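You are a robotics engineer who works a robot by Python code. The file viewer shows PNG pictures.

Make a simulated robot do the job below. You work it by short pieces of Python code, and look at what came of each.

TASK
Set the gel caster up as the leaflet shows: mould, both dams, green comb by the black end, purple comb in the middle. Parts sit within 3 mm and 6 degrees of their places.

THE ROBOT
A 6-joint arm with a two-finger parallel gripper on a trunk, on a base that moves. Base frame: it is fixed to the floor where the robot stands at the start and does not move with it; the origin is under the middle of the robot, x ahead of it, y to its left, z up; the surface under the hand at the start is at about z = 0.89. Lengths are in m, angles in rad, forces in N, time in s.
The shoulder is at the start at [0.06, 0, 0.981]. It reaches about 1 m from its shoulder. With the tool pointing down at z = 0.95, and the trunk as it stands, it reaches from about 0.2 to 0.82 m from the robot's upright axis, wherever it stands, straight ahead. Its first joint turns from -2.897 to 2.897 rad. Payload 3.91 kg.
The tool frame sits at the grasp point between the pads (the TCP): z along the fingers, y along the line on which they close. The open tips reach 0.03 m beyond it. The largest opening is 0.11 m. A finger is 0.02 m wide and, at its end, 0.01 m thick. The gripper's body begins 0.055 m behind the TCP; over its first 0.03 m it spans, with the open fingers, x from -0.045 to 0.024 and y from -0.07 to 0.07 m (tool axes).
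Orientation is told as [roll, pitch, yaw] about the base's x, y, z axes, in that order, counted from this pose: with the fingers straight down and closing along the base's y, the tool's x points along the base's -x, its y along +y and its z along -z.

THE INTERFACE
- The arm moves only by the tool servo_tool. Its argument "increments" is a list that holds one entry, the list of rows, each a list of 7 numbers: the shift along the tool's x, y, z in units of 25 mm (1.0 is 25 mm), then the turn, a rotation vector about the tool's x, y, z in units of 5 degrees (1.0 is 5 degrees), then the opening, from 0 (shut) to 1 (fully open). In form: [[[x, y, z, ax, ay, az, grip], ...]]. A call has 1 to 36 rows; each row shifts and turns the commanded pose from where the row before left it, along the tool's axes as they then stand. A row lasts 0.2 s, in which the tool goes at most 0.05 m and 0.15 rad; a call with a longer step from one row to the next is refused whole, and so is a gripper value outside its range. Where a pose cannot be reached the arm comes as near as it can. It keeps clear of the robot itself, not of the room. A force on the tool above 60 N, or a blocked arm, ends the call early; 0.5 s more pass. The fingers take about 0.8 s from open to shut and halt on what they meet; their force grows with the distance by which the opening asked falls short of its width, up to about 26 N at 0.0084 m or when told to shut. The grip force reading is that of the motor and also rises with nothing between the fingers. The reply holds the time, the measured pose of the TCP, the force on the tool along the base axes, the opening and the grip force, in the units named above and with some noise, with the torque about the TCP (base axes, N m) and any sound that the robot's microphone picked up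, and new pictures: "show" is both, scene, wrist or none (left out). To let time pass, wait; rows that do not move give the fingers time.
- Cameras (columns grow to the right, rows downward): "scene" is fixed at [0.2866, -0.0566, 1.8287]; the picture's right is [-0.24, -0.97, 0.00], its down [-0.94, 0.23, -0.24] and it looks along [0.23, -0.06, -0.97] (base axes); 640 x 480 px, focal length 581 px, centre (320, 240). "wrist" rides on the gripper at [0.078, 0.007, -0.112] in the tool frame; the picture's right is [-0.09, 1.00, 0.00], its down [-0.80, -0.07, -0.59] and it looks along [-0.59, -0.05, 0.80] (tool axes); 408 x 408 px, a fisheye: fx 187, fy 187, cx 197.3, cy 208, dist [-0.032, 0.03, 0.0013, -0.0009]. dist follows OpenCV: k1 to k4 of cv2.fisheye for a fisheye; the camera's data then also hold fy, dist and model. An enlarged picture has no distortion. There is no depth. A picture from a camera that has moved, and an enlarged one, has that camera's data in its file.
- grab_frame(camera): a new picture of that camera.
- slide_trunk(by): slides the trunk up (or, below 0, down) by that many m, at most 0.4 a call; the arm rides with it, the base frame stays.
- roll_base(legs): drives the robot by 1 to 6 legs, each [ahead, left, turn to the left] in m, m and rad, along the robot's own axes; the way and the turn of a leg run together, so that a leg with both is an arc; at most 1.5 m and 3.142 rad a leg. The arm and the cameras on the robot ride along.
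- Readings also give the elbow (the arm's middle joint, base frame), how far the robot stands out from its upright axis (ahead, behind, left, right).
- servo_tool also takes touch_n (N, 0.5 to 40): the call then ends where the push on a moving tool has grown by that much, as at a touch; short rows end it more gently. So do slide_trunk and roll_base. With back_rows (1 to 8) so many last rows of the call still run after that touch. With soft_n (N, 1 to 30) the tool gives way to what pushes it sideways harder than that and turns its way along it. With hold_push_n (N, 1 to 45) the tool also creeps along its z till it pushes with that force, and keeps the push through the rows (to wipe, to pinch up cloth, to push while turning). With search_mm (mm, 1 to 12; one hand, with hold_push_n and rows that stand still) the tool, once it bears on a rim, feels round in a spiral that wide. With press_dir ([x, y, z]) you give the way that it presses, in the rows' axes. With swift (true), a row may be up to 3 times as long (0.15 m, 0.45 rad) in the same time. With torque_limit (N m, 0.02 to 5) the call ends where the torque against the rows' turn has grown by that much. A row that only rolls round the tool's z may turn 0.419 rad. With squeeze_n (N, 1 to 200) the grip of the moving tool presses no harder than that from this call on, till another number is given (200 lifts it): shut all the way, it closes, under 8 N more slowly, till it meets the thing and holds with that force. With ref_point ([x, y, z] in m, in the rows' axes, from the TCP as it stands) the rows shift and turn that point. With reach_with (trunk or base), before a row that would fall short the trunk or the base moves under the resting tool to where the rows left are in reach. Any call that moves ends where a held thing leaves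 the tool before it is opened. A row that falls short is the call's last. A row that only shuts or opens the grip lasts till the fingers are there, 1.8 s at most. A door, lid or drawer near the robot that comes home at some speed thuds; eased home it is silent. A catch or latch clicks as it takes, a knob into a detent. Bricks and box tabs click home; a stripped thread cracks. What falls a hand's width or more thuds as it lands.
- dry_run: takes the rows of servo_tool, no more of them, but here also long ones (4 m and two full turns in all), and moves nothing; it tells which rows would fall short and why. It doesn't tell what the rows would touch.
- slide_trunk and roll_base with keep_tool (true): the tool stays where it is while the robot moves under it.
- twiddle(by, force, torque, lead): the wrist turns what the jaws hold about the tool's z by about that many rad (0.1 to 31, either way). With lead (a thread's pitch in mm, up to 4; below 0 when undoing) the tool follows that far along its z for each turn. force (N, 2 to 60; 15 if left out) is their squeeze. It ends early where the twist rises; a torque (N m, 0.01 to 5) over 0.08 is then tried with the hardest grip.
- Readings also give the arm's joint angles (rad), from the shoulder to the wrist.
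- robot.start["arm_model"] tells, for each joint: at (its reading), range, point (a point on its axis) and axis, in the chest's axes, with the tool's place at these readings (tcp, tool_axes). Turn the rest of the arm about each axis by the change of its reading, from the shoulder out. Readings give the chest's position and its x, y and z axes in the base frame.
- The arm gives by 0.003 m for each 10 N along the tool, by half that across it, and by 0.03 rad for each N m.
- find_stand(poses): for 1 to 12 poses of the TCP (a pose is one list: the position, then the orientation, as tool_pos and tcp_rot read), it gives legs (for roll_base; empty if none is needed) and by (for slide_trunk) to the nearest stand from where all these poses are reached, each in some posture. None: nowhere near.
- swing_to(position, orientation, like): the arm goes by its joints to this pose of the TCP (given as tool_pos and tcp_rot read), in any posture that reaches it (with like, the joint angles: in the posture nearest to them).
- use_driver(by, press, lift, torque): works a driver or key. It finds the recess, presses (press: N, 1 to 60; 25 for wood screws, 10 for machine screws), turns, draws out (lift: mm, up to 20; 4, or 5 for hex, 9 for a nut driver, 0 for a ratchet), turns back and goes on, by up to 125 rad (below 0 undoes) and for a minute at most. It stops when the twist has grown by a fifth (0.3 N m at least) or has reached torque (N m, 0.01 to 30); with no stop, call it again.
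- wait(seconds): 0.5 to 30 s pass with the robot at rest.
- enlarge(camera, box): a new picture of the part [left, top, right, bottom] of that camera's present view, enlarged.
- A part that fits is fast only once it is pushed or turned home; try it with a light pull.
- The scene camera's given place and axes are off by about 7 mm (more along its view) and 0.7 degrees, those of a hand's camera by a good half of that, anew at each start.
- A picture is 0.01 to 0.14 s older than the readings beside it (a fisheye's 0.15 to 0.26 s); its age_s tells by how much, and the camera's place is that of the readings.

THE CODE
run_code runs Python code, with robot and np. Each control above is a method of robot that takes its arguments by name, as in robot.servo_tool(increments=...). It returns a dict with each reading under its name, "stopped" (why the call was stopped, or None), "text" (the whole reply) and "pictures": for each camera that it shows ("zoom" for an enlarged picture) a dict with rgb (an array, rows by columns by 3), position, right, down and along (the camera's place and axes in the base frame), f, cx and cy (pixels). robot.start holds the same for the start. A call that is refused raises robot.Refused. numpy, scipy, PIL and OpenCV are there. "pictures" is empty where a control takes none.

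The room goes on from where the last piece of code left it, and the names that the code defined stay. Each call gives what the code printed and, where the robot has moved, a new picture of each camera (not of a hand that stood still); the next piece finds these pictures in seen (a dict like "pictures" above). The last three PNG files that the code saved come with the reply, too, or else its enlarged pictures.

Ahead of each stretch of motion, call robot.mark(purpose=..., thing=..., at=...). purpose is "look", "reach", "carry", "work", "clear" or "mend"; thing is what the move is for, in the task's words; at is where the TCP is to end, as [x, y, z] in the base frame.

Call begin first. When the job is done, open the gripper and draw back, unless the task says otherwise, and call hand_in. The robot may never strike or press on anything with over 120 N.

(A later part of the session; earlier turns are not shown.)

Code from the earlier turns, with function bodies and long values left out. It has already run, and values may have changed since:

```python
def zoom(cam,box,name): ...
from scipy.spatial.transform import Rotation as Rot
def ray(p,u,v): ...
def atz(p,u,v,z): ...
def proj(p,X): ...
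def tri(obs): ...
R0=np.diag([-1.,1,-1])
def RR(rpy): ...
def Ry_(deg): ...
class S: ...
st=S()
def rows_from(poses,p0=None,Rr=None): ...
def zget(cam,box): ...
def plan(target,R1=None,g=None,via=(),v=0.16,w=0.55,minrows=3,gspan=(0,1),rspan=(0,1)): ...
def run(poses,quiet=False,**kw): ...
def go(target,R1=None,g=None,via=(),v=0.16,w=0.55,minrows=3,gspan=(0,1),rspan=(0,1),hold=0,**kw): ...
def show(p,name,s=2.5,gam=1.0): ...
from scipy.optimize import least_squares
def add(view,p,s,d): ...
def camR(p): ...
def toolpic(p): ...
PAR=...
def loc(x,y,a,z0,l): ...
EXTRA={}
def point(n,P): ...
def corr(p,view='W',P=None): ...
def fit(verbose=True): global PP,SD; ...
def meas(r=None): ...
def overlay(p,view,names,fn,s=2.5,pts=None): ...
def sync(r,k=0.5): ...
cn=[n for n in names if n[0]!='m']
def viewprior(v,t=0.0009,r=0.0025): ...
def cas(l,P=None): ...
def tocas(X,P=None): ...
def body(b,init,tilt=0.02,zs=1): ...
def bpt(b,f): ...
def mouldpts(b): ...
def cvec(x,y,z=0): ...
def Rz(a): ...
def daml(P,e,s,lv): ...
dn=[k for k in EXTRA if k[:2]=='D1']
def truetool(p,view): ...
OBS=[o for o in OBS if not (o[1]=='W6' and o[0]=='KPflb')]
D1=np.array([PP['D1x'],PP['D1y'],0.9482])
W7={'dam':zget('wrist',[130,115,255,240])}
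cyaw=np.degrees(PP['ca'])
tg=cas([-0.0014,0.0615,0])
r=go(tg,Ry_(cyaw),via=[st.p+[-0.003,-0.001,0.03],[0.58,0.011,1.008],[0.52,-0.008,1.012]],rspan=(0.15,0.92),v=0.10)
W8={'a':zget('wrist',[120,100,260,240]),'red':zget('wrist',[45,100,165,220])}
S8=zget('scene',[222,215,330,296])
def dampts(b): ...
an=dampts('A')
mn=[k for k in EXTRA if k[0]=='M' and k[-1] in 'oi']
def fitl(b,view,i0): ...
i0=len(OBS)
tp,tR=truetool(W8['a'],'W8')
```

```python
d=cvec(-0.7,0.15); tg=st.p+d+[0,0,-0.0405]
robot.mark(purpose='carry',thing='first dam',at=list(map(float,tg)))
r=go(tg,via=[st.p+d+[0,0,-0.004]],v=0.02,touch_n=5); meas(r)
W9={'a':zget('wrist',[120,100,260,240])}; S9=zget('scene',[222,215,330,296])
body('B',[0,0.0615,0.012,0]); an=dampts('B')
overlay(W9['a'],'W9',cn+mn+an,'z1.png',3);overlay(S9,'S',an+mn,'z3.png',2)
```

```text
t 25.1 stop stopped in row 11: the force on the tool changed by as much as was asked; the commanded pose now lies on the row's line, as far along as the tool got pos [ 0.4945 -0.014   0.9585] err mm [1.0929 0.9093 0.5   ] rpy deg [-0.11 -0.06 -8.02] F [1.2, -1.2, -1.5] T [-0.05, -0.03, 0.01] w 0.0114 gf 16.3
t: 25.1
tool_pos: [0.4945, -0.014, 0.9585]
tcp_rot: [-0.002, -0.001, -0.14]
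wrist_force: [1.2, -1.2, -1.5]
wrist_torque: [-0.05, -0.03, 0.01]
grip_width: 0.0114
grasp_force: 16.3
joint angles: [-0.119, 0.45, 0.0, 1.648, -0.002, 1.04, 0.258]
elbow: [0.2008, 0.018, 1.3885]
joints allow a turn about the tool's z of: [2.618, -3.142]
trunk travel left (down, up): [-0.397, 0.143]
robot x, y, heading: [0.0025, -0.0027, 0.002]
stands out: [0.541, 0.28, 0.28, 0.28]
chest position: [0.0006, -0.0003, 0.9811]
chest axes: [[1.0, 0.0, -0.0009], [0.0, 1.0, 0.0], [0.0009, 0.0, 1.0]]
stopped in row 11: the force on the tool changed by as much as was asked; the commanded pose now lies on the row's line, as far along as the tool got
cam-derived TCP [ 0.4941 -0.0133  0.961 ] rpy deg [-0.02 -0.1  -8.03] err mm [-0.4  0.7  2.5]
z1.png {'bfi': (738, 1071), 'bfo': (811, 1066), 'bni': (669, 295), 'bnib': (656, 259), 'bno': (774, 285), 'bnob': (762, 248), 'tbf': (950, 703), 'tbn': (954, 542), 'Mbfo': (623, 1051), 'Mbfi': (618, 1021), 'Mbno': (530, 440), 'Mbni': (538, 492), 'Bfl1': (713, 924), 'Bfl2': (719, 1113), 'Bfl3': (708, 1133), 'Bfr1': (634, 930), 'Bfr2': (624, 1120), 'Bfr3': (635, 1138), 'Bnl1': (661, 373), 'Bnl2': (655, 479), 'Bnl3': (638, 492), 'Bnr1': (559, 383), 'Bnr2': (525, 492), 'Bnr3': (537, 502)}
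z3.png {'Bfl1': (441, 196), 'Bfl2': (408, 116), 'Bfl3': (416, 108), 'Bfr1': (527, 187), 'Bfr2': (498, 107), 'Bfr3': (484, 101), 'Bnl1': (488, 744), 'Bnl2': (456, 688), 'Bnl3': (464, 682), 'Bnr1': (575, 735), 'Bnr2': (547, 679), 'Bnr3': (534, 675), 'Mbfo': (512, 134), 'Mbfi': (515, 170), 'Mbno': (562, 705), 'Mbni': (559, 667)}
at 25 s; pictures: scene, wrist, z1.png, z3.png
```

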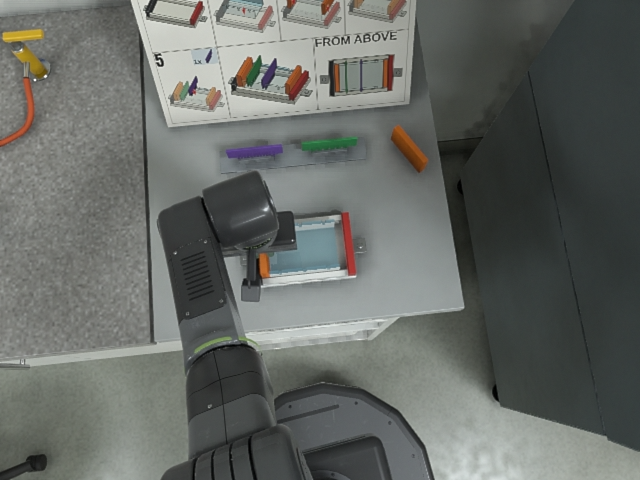

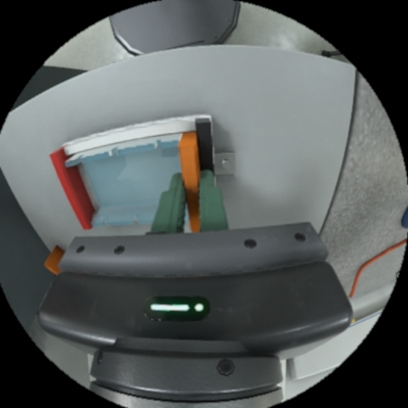

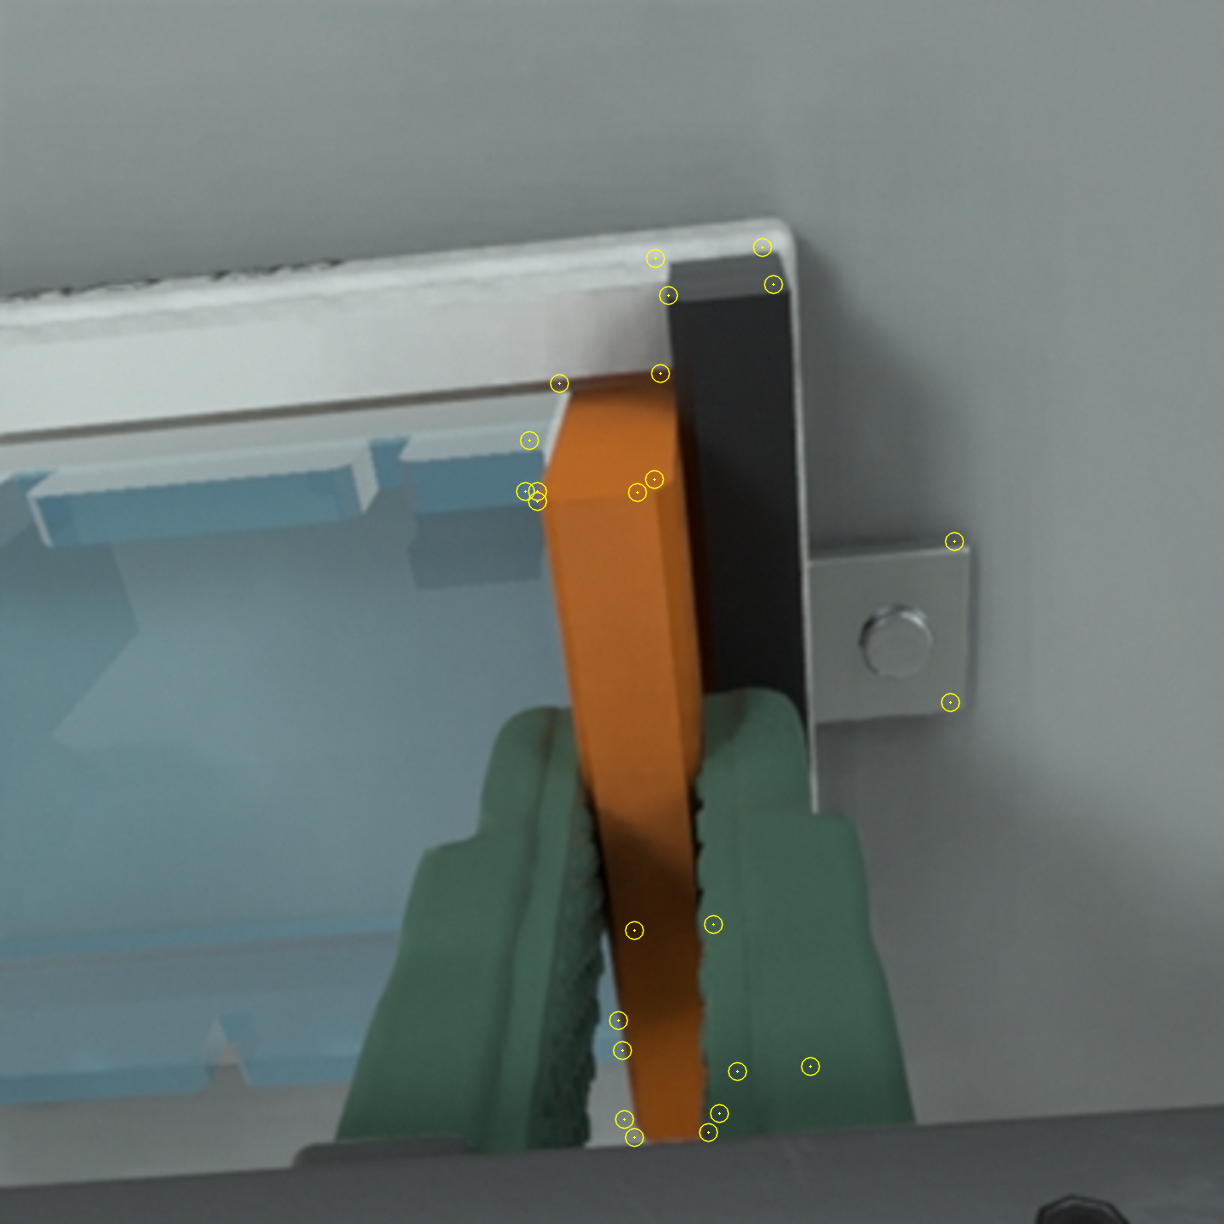

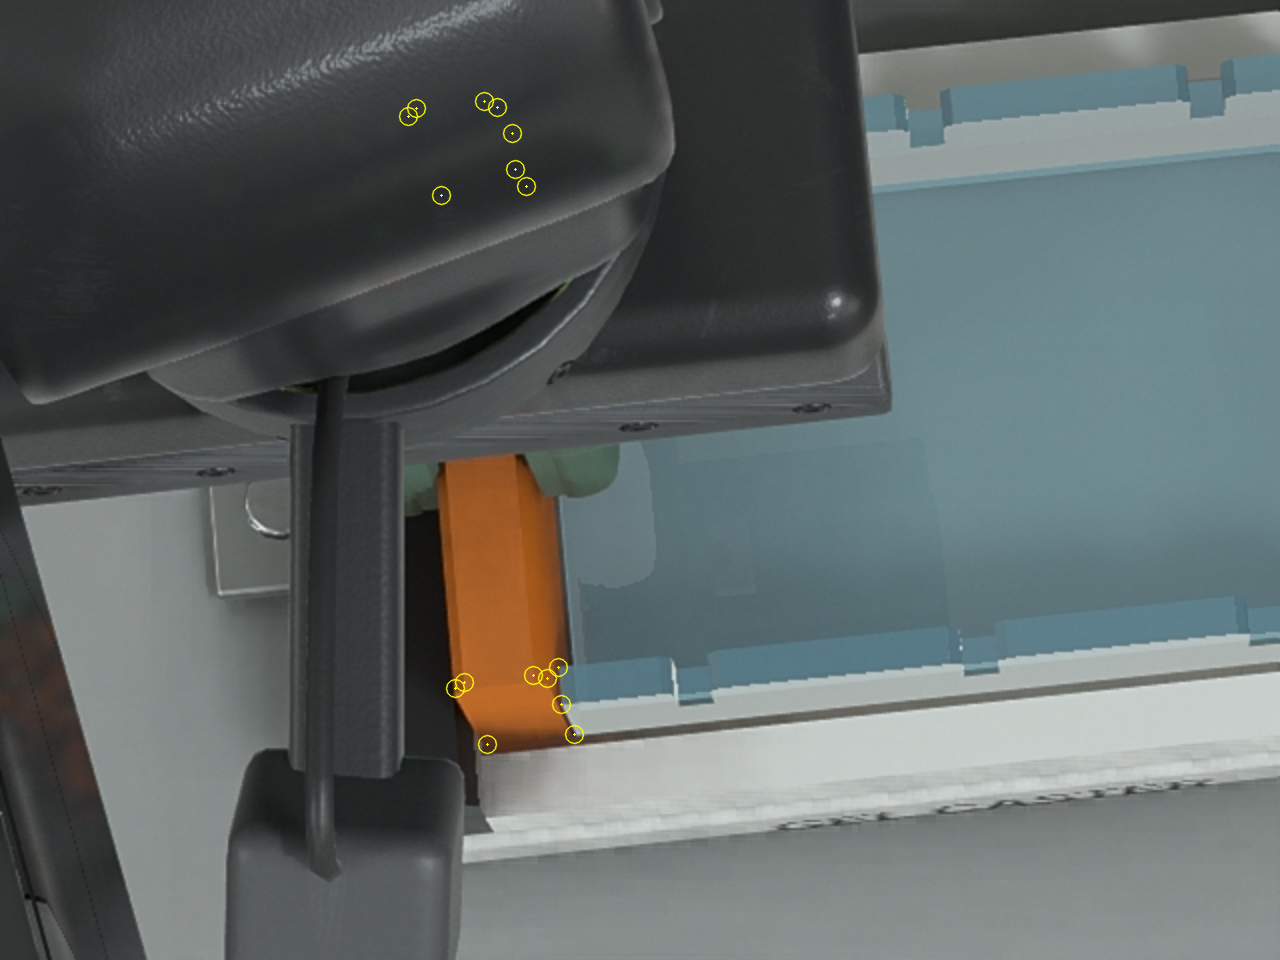

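```python
i0=len(OBS); viewprior('W9',0.0012,0.003)
add('W9',W9['a'],3,{'bno':(789,292),'bnob':(777,252),'bnib':(670,263),'tbn':(970,546),'tbf':(966,709),'Mbno':(543,447)})
fitl([],'W9',i0); tp,tR=truetool(W9['a'],'W9'); print(tp,tocas(tp))
st.p=tp.copy()
robot.mark(purpose='clear',thing='first dam',at=[float(st.p[0]),float(st.p[1]),0.99])
r=run([(st.p,st.R,0.24)])
D2=np.array([PP['D2x'],PP['D2y'],0.948])
robot.mark(purpose='reach',thing='second dam',at=list(map(float,D2)))
r=go([D2[0],D2[1],0.982],Ry_(np.degrees(PP['D2a'])),g=0.36,via=[st.p+[0.0,-0.001,0.03],[0.512,-0.06,1.004],[0.59,-0.245,1.0]],rspan=(0.12,0.95),gspan=(0.12,0.8),v=0.14)
meas(r)
W10={'dam':zget('wrist',[143,116,243,216]),'grn':zget('wrist',[280,170,370,260])}
dn2=[k for k in EXTRA if k[:2]=='D2' and k[-1]!='0']
overlay(W10['dam'],'W10',dn2,'z1.png')
```

```text
rms 0.47677127386546664 []
W9_t0 -0.5±0.4; W9_t1 -0.9±0.5; W9_t2 -1.5±0.6; W9_r0 -3.3±3.0; W9_r1 0.6±2.4; W9_r2 -2.6±2.4
[ 0.4935 -0.0147  0.9595] [-0.002   0.0619  0.0722]
t 25.6 stop None pos [ 0.4957 -0.0141  0.9601] err mm [2.2046 0.6101 0.5807] rpy deg [-0.11 -0.06 -8.02] F [-0.4, 0.2, 0.5] T [0.0, 0.02, -0.01] w 0.0261 gf 0.0
   mean force: [-0.38, -0.34, 0.11]
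t 29.1 stop None pos [ 0.6093 -0.2885  0.9824] err mm [0.5224 0.8803 0.4   ] rpy deg [ 0.11 -0.06 22.69] F [0.1, 0.1, 0.2] T [0.0, -0.01, 0.0] w 0.0392 gf 0.0
cam-derived TCP [ 0.6092 -0.2877  0.982 ] rpy deg [ 0.09 -0.18 22.57] err mm [ 0.4  1.6 -0. ]
z1.png {'D2fl1': (590, 737), 'D2fl2': (597, 915), 'D2fl3': (585, 934), 'D2fr1': (502, 744), 'D2fr2': (493, 923), 'D2fr3': (505, 940), 'D2nl1': (533, 106), 'D2nl2': (528, 194), 'D2nl3': (511, 204), 'D2nr1': (423, 117), 'D2nr2': (394, 207), 'D2nr3': (407, 214)}
at 29 s; pictures: scene, wrist, z1.png
```

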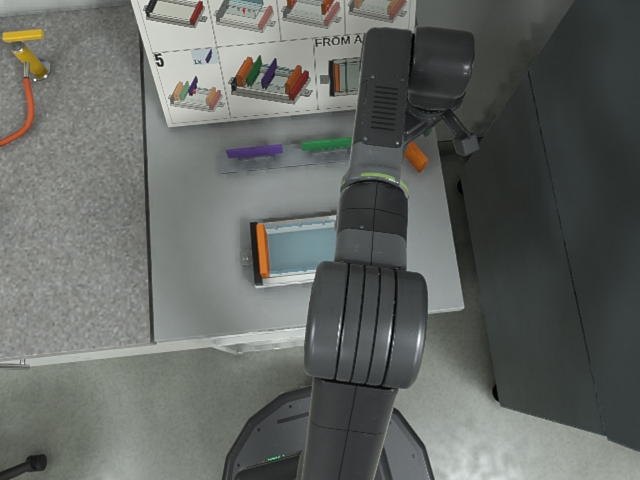

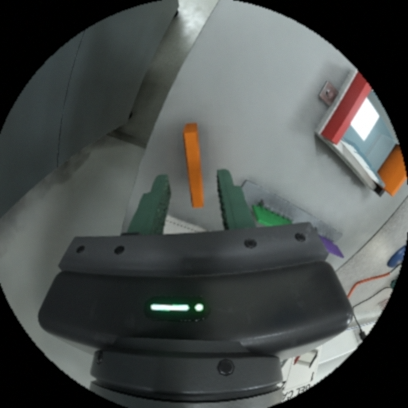

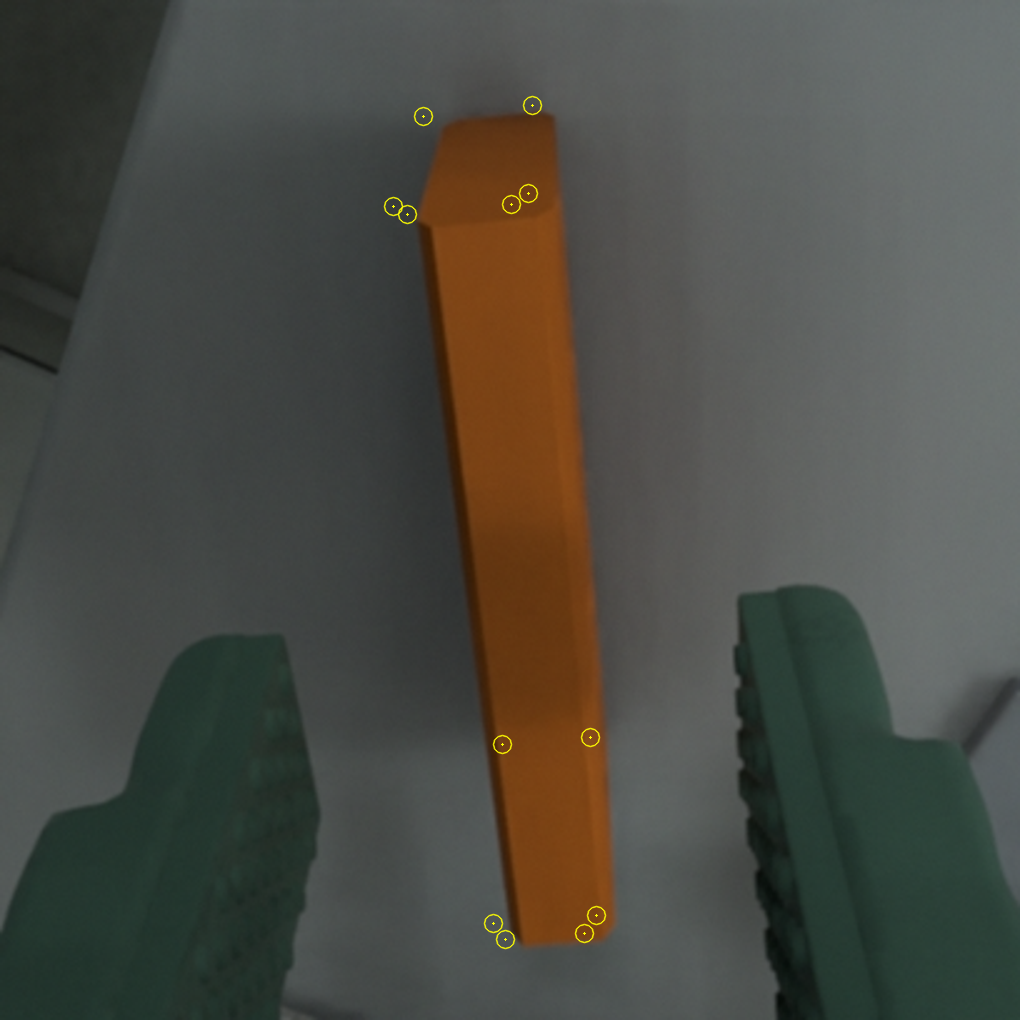

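```python
i0=len(OBS); viewprior('W10',0.002,0.003)
add('W10',W10['dam'],2.5,{'D2nr2':(418,219),'D2nr3':(432,226),'D2nl3':(538,216),'D2fr3':(524,945),'D2fl3':(604,939),'D2nr1':(444,127),'D2nl1':(554,116)})
fitl([],'W10',i0); tp,tR=truetool(W10['dam'],'W10'); print(tp,Rot.from_matrix(tR@R0).as_euler('xyz',degrees=True),D2,np.degrees(PP['D2a']))
assert np.linalg.norm((tp-D2)[:2])<0.003
st.p=tp.copy()
D2[2]=0.9482
robot.mark(purpose='reach',thing='second dam',at=list(map(float,D2)))
r=go(D2,g=0.22,v=0.055); meas(r)
r=run([(st.p,st.R,0.0)],squeeze_n=18); meas(r)
W11={'dam':zget('wrist',[130,115,255,240])}
show(W11['dam'],'z1.png')
```

```text
rms 0.5000071542992622 []
W10_t0 -0.4±0.3; W10_t1 -2.1±0.4; W10_t2 0.4±0.4; W10_r0 -1.2±2.2; W10_r1 -0.2±2.0; W10_r2 -0.3±1.6
[ 0.6088 -0.29    0.9824] [ 0.0249 -0.1654 22.5554] [ 0.6088 -0.2894  0.948 ] 22.505608787642608
t 30.4 stop None pos [ 0.6077 -0.288   0.9489] err mm [-1.0776  1.3803  0.7   ] rpy deg [ 0.34 -0.06 22.69] F [0.0, -0.6, -0.2] T [-0.01, -0.01, 0.02] w 0.0241 gf 0.0
cam-derived TCP [ 0.608  -0.2882  0.9482] rpy deg [ 0.33 -0.02 22.68] err mm [-0.8  1.2  0. ]
t 31.6 stop None pos [ 0.6076 -0.2877  0.9484] err mm [-1.1776  1.6803  0.2   ] rpy deg [ 0.23 -0.06 22.69] F [-0.1, 0.6, 0.5] T [0.0, -0.03, -0.01] w 0.0113 gf 15.8
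   mean force: [0.16, -0.12, -0.05]
cam-derived TCP [ 0.6087 -0.2881  0.949 ] rpy deg [ 0.1  -0.12 22.66] err mm [-0.   1.3  0.8]
at 32 s; pictures: scene, wrist, z1.png
```

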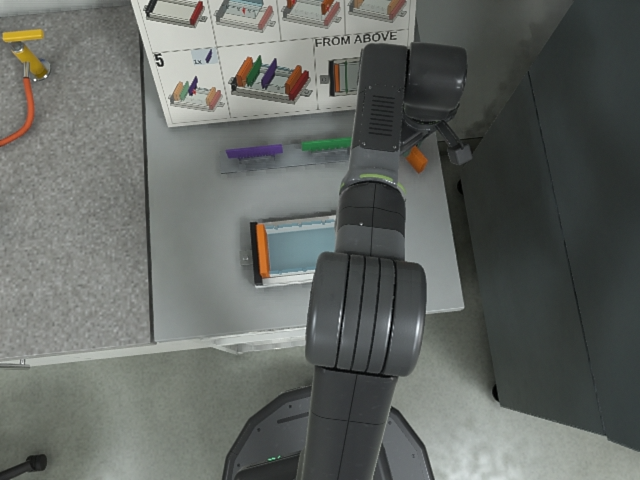

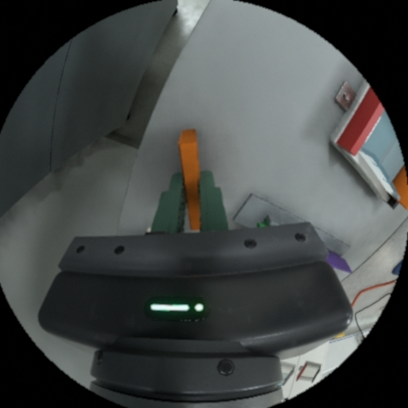

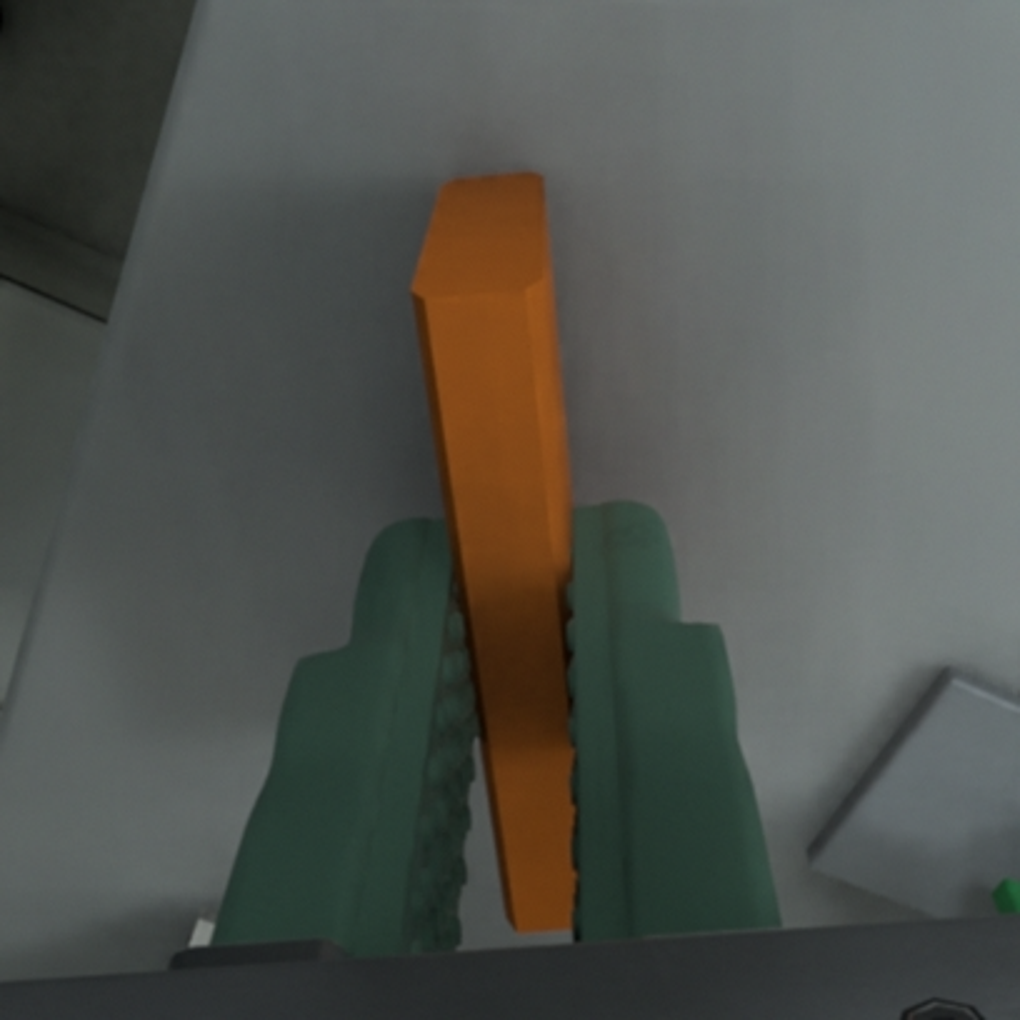

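```python
st.p=st.p+[-0.0003,0.0008,0.0002]; st.R=RR(np.radians([0.08,-0.05,22.6]))
tg=cas([0.0,-0.0615,0]); tg[2]=0.9985
robot.mark(purpose='carry',thing='second dam',at=[float(tg[0]),float(tg[1]),0.960])
r=go(tg,Ry_(cyaw),via=[st.p+[-0.003,0.003,0.03],[0.575,-0.25,1.008],[0.50,-0.163,1.012]],rspan=(0.13,0.92),v=0.11); meas(r)
W12={'a':zget('wrist',[120,100,260,240]),'blk':zget('wrist',[225,85,345,205])}
S12=zget('scene',[282,208,390,289])
body('C',[0,-0.0615,0.05,0]); an=dampts('C')
overlay(W12['a'],'W12',cn+mn+an,'z1.png',3);overlay(W12['blk'],'W12',cn+mn,'z2.png');overlay(S12,'S',an,'z3.png',2)
```

```text
t 34.8 stop None pos [ 0.4799 -0.1361  0.9962] err mm [ 1.7261  1.0316 -2.3   ] rpy deg [ 0.11 -0.06 -7.85] F [-0.2, 0.2, -0.7] T [-0.02, 0.01, 0.02] w 0.0113 gf 16.4
cam-derived TCP [ 0.4788 -0.1368  0.9966] rpy deg [ 0.05 -0.08 -7.93] err mm [ 0.7  0.3 -1.9]
z1.png {'rfi': (637, 925), 'rfo': (574, 930), 'rni': (545, 233), 'rnib': (572, 206), 'rno': (460, 242), 'rnob': (484, 215), 'trf': (414, 641), 'trn': (383, 500), 'Mrfo': (723, 884), 'Mrfi': (721, 855), 'Mrno': (676, 328), 'Mrni': (680, 373), 'Cfl1': (721, 920), 'Cfl2': (730, 1112), 'Cfl3': (718, 1132), 'Cfr1': (641, 926), 'Cfr2': (632, 1119), 'Cfr3': (644, 1137), 'Cnl1': (671, 356), 'Cnl2': (668, 460), 'Cnl3': (651, 473), 'Cnr1': (567, 366), 'Cnr2': (535, 473), 'Cnr3': (548, 482)}
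z2.png {'bfi': (428, 926), 'bfo': (474, 923), 'bni': (589, 422), 'bnib': (499, 414), 'bno': (653, 415), 'bnob': (565, 407), 'tbf': (552, 704), 'tbn': (589, 600), 'Mbfo': (391, 905), 'Mbfi': (397, 885), 'Mbno': (506, 506), 'Mbni': (496, 539)}
z3.png {'Cfl1': (624, 111), 'Cfl2': (631, 21), 'Cfl3': (643, 12), 'Cfr1': (713, 102), 'Cfr2': (724, 12), 'Cfr3': (713, 5), 'Cnl1': (690, 677), 'Cnl2': (701, 612), 'Cnl3': (713, 605), 'Cnr1': (781, 668), 'Cnr2': (795, 602), 'Cnr3': (785, 598)}
at 35 s; pictures: scene, wrist, z1.png, z2.png, z3.png
```

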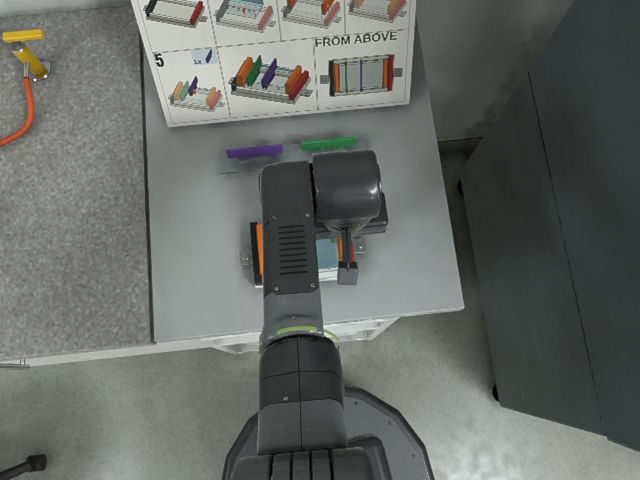

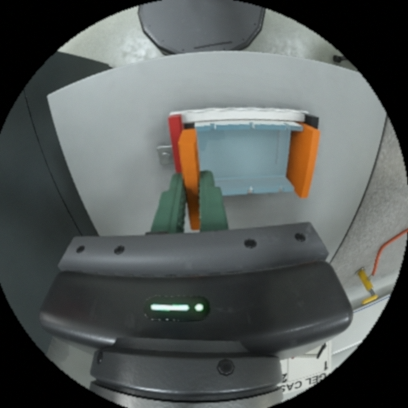

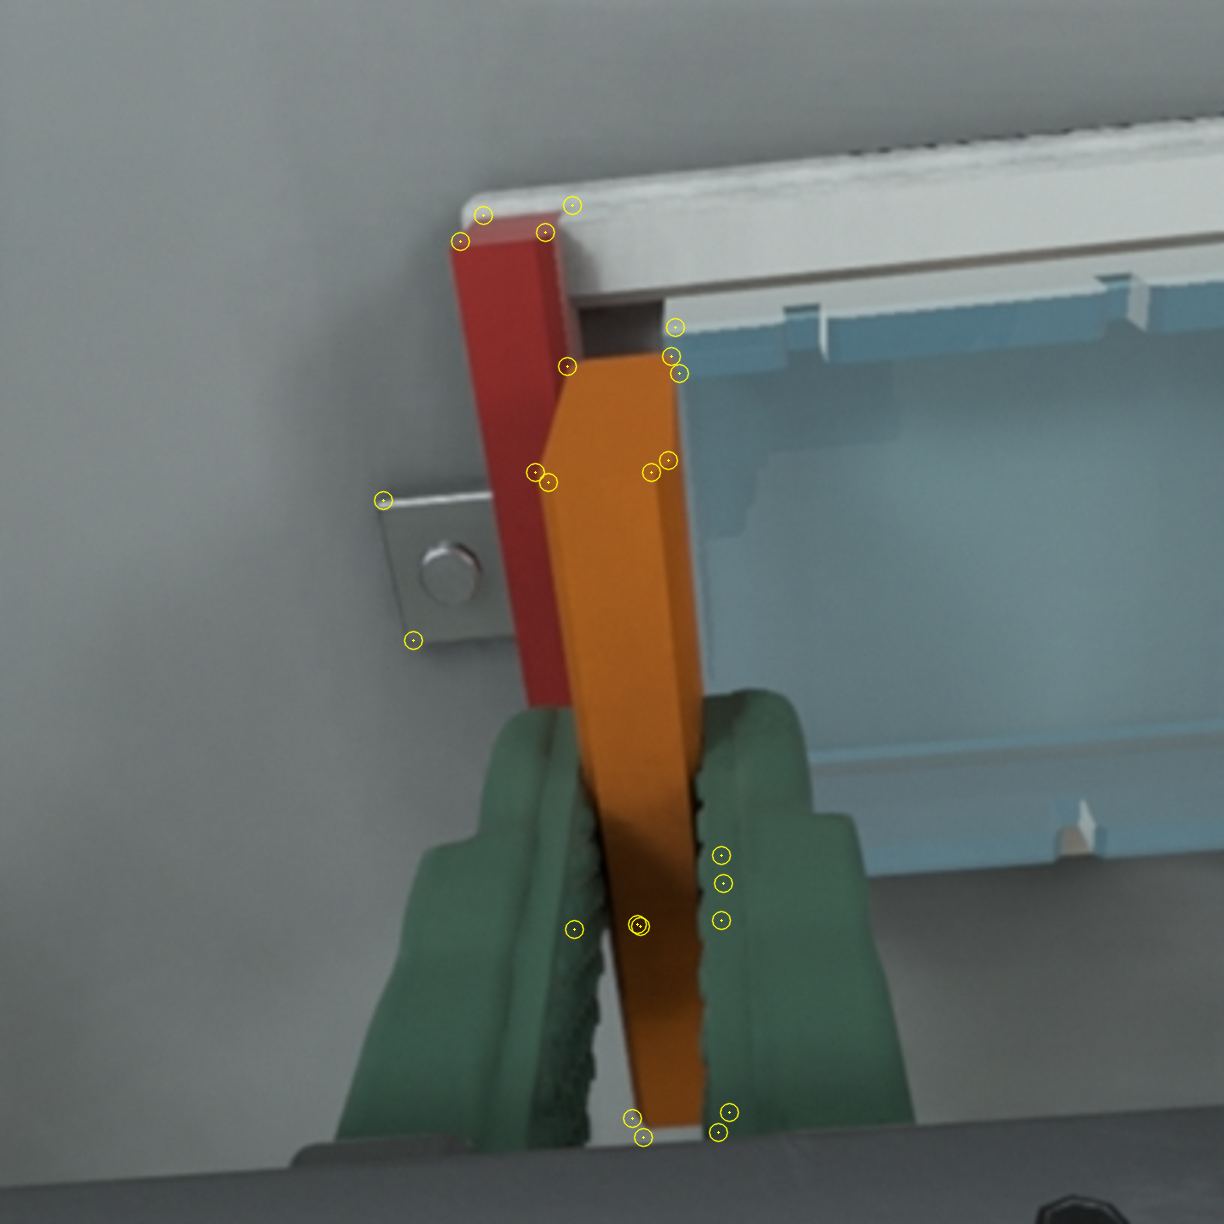

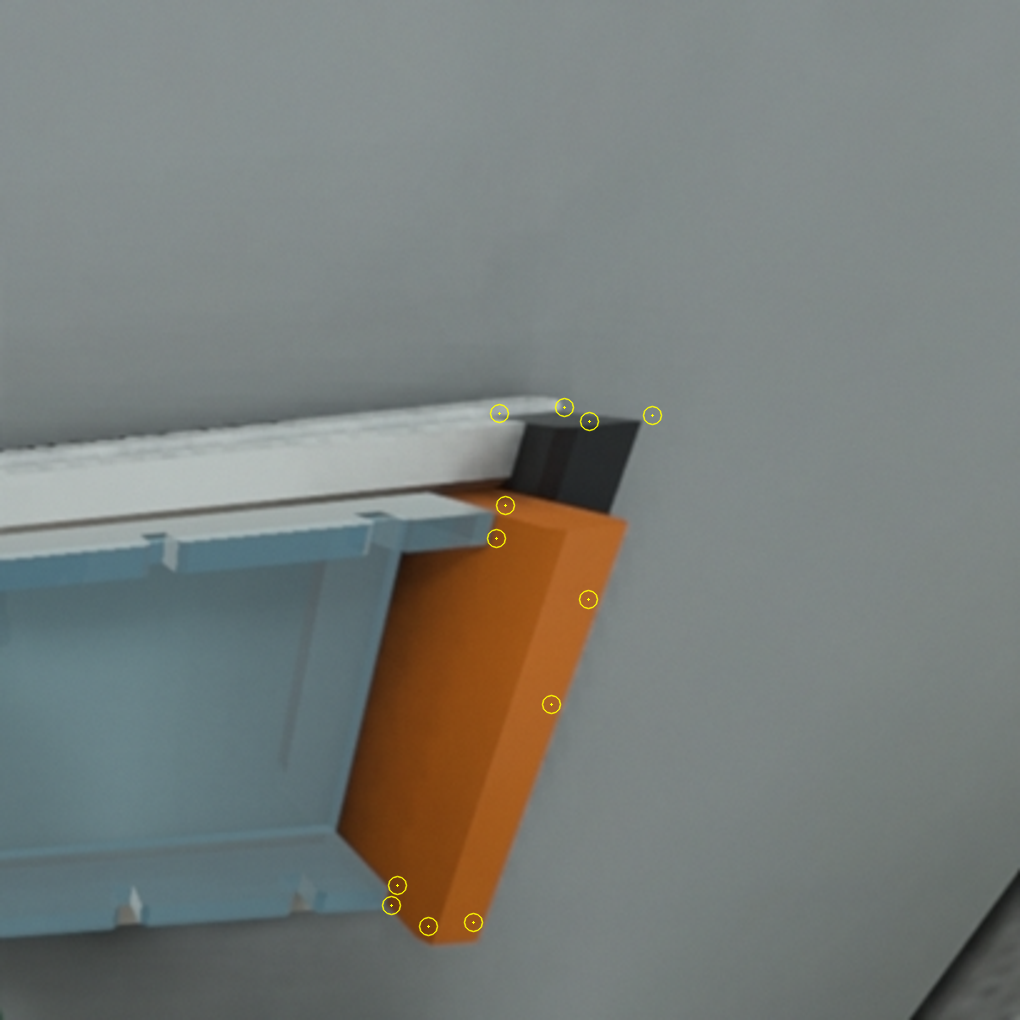

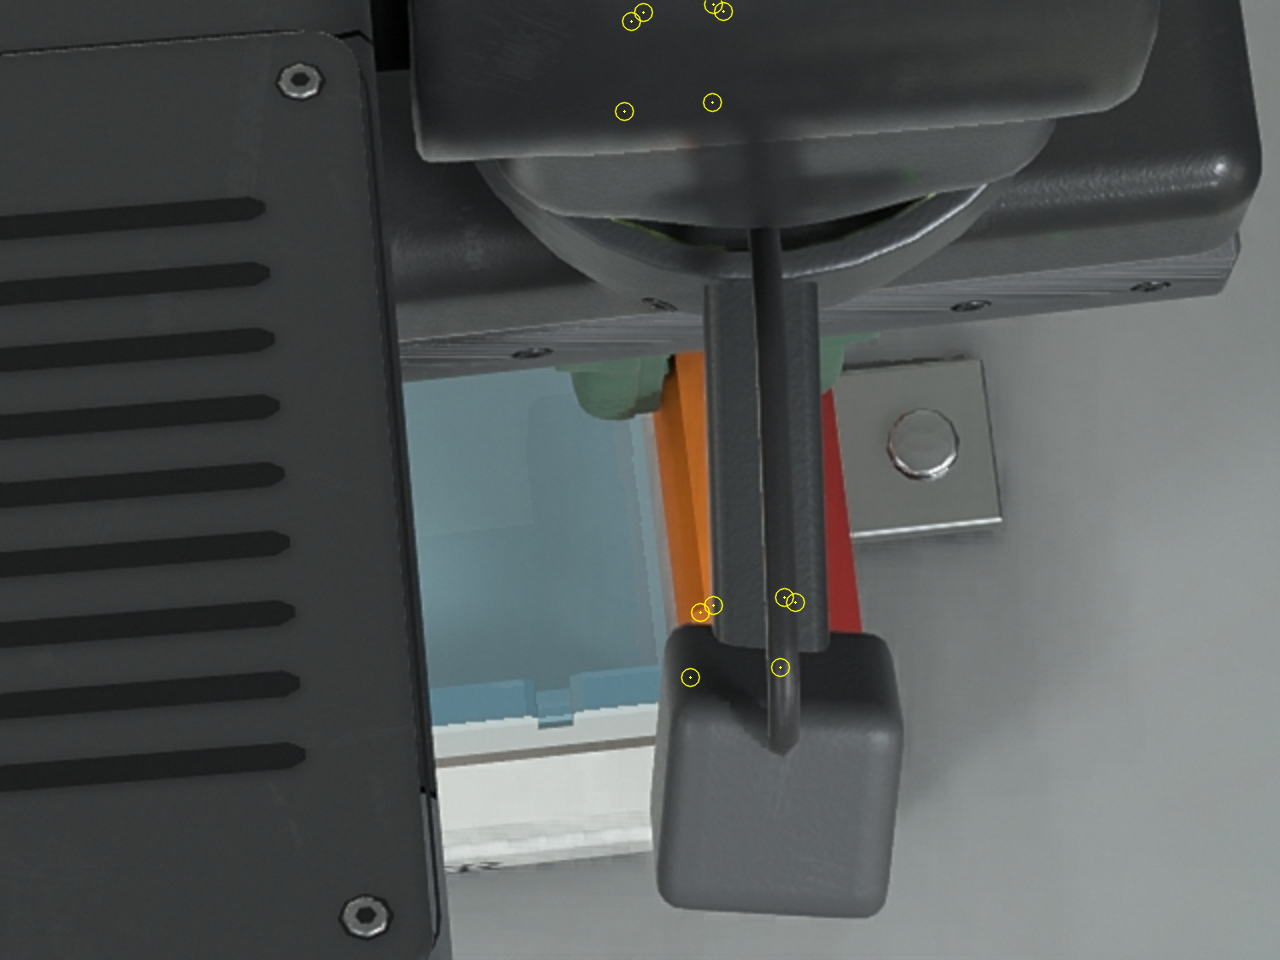

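```python
i0=len(OBS); viewprior('W12',0.0012,0.003); body('C',[0,-0.0615,0.0485,0],tilt=0.004,zs=0.001)
add('W12',W12['a'],3,{'rno':(449,247),'rni':(535,238),'rnob':(475,220),'rnib':(564,211),'trn':(375,502),'trf':(407,642),'Mrno':(664,333)})
add('W12',W12['blk'],2.5,{'bno':(642,421),'bni':(578,427),'bnob':(556,412),'bnib':(490,418),'Mbno':(496,512),'Mbni':(486,545)})
add('W12',W12['a'],3,{'Cnr2':(539,471),'Cnr3':(553,481),'Cnl3':(655,473),'Cnl1':(674,358),'Cnr1':(571,369),'Cfr3':(647,1128),'Cfr2':(635,1111)})
fitl(['C'],'W12',i0)
tp,tR=truetool(W12['a'],'W12'); print(tp,Rot.from_matrix(tR@R0).as_euler('xyz',degrees=True),st.p,tocas(tp))
```

```text
rms 0.3906963883264124 []
Cx 0.2±0.2; Cy -59.8±0.2; Cz 48.1±0.4; Cr0 0.1±3.0; Cr1 -1.8±2.9; Cr2 2.6±2.5; W12_t0 -0.4±0.4; W12_t1 1.5±0.4; W12_t2 0.3±0.2; W12_r0 -0.9±1.9; W12_r1 -0.4±2.1; W12_r2 1.6±0.9
[ 0.4785 -0.1353  0.9969] [ 0.0072 -0.1149 -7.837 ] [ 0.4782 -0.1371  0.9985] [ 0.0001 -0.0596  0.1096]
at 35 s; pictures: none, as the robot has not moved
```

```python
d=cvec(-0.1,-1.9); tg=st.p+d+[0,0,-0.0375]
robot.mark(purpose='carry',thing='second dam',at=list(map(float,tg)))
p0=st.p.copy(); Rn=Rz(-0.003)@st.R
ps=[(p0+d*0.7+[0,0,-0.0005],Rn,0),(p0+d+[0,0,-0.002],Rn,0)]+[(p0+d+[0,0,-z/1000],Rn,0) for z in (5,9,13.5,18,22.5,27,31,34,36,37.5)]
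r=run(ps,touch_n=5); meas(r)
W13={'a':zget('wrist',[120,100,260,240])}
body('E',[0,-0.0615,0.012,0]); an=dampts('E')
overlay(W13['a'],'W13',cn+mn+an,'z1.png',3)
```

```text
t 36.9 stop stopped in row 8: the force on the tool changed by as much as was asked; the commanded pose now lies on the row's line, as far along as the tool got pos [ 0.4791 -0.1368  0.9812] err mm [ 1.2922  2.1987 20.2   ] rpy deg [ 0.11  0.11 -8.37] F [0.0, 1.3, -0.3] T [0.06, 0.0, 0.02] w 0.0113 gf 16.3
t: 36.9
tool_pos: [0.4791, -0.1368, 0.9812]
tcp_rot: [0.002, 0.002, -0.146]
wrist_force: [0.0, 1.3, -0.3]
wrist_torque: [0.06, 0.0, 0.02]
grip_width: 0.0113
grasp_force: 16.3
joint angles: [0.169, 0.436, 0.0, 1.6, 0.002, 1.103, -0.024]
elbow: [0.1934, -0.0224, 1.3888]
joints allow a turn about the tool's z of: [2.967, -2.967]
trunk travel left (down, up): [-0.397, 0.143]
robot x, y, heading: [0.0025, -0.0027, 0.002]
stands out: [0.538, 0.28, 0.28, 0.28]
chest position: [0.0004, 0.0001, 0.9805]
chest axes: [[1.0, 0.0, -0.0009], [0.0, 1.0, 0.0003], [0.0009, -0.0003, 1.0]]
stopped in row 8: the force on the tool changed by as much as was asked; the commanded pose now lies on the row's line, as far along as the tool got
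cam-derived TCP [ 0.4792 -0.1366  0.9805] rpy deg [ 0.01 -0.15 -8.5 ] err mm [ 0.1  0.2 -0.7]
z1.png {'rfi': (636, 982), 'rfo': (569, 988), 'rni': (526, 252), 'rnib': (558, 220), 'rno': (433, 263), 'rnob': (462, 231), 'trf': (397, 681), 'trn': (361, 534), 'Mrfo': (727, 942), 'Mrfi': (724, 912), 'Mrno': (669, 354), 'Mrni': (674, 403), 'Efl1': (719, 841), 'Efl2': (725, 1000), 'Efl3': (715, 1016), 'Efr1': (645, 847), 'Efr2': (638, 1007), 'Efr3': (648, 1022), 'Enl1': (667, 315), 'Enl2': (663, 396), 'Enl3': (648, 406), 'Enr1': (574, 325), 'Enr2': (547, 408), 'Enr3': (559, 415)}
at 37 s; pictures: scene, wrist, z1.png
```

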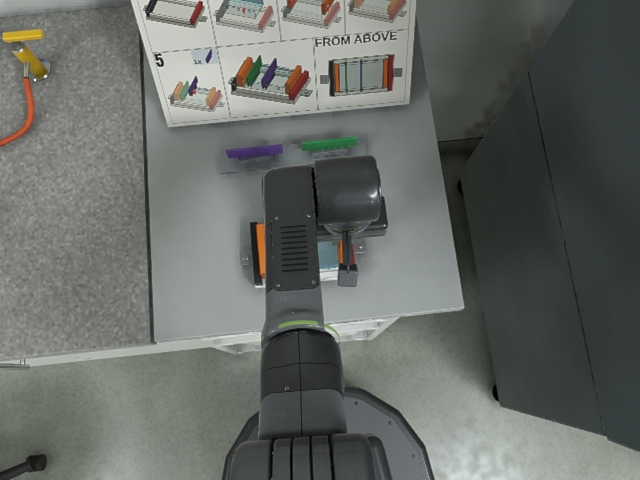

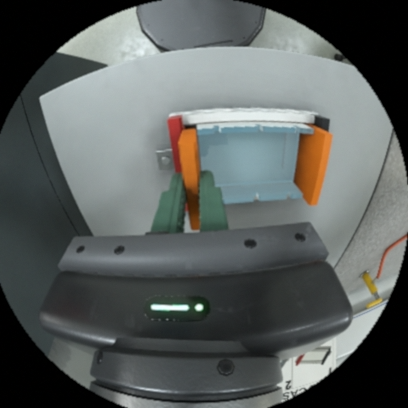

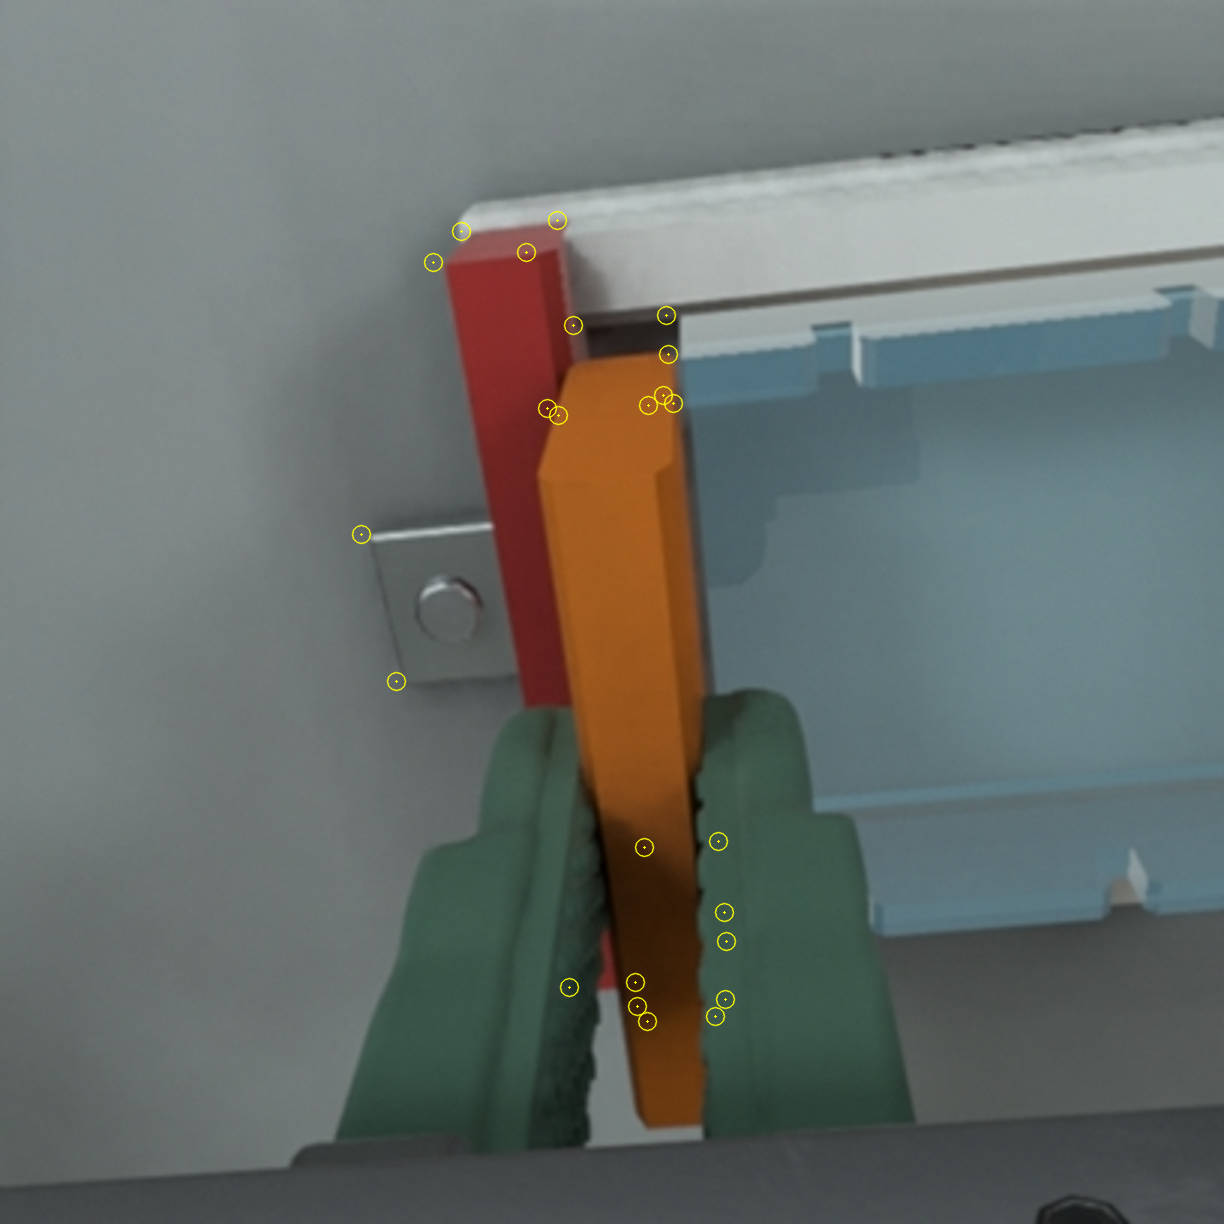

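```python
i0=len(OBS); viewprior('W13',0.0012,0.003); body('E',[0,-0.0615,0.0325,0],tilt=0.004,zs=0.001)
add('W13',W13['a'],3,{'rno':(445,264),'rni':(538,255),'rnob':(474,232),'rnib':(569,222),'trn':(370,535),'trf':(404,683),'Mrno':(680,357)})
add('W13',W13['a'],3,{'Enr2':(539,471),'Enr3':(553,481),'Enl3':(655,473),'Enl1':(674,358),'Enr1':(571,369),'Efr3':(647,1128),'Efr2':(635,1111)})
def notchpts():
    for sx,a in((1,'f'),(-1,'n')):
        for y0,c in((0.038,'b'),(0,'m'),(-0.038,'r')):
            for dy,e in((0.004,'+'),(-0.004,'-')):
                for w,k in(('mw','o'),('mwi','i')):
                    EXTRA['N'+c+e+a+k]=bpt('M',lambda P,sx=sx,y=y0+dy,w=w:[sx*P[w],y,P['mh']])
notchpts(); nn=[k for k in EXTRA if k[0]=='N']
add('W13',W13['a'],3,{'Nr+fo':(887,935),'Nm-fo':(1098,919),'Nm+fo':(1152,914),'Nr+ni':(873,386)})
fitl(['E'],'W13',i0)
tp,tR=truetool(W13['a'],'W13'); print(tp,Rot.from_matrix(tR@R0).as_euler('xyz',degrees=True),st.p,tocas(tp))
W13['blk']=zget('wrist',[225,90,345,210])
overlay(W13['blk'],'W13',cn+mn+nn,'z1.png',3)
```

```text
rms 0.7432158445878099 [('Nr+fo', 'W13', array([-2.7821, -0.6287])), ('Nm+fo', 'W13', array([ 2.2048, -0.6716]))]
Ex 0.7±0.2; Ey -62.0±0.2; Ez 31.4±0.4; Er0 -1.5±3.1; Er1 -0.9±2.9; Er2 -4.7±2.8; W13_t0 -0.2±0.4; W13_t1 -0.8±0.4; W13_t2 -0.3±0.3; W13_r0 -2.9±2.2; W13_r1 2.4±2.2; W13_r2 4.0±1.5
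[ 0.4788 -0.1374  0.98  ] [-0.1712 -0.0367 -8.2703] [ 0.4791 -0.1368  0.9812] [ 0.0007 -0.0617  0.0928]
z1.png {'bfi': (582, 1117), 'bfo': (642, 1112), 'bni': (817, 454), 'bnib': (686, 443), 'bno': (904, 444), 'bnob': (774, 434), 'tbf': (743, 824), 'tbn': (796, 687), 'Mbfo': (535, 1092), 'Mbfi': (544, 1066), 'Mbno': (704, 568), 'Mbni': (690, 612), 'Nb+fo': (455, 1098), 'Nb+fi': (462, 1073), 'Nb-fo': (406, 1102), 'Nb-fi': (412, 1077), 'Nm+fo': (224, 1116), 'Nm+fi': (227, 1091), 'Nm-fo': (176, 1120), 'Nm-fi': (178, 1095), 'Nb+no': (597, 579), 'Nb+ni': (585, 623), 'Nb-no': (531, 586), 'Nb-ni': (521, 629), 'Nm+no': (289, 611), 'Nm+ni': (284, 653), 'Nm-no': (226, 617), 'Nm-ni': (222, 659)}
at 37 s; pictures: z1.png
```

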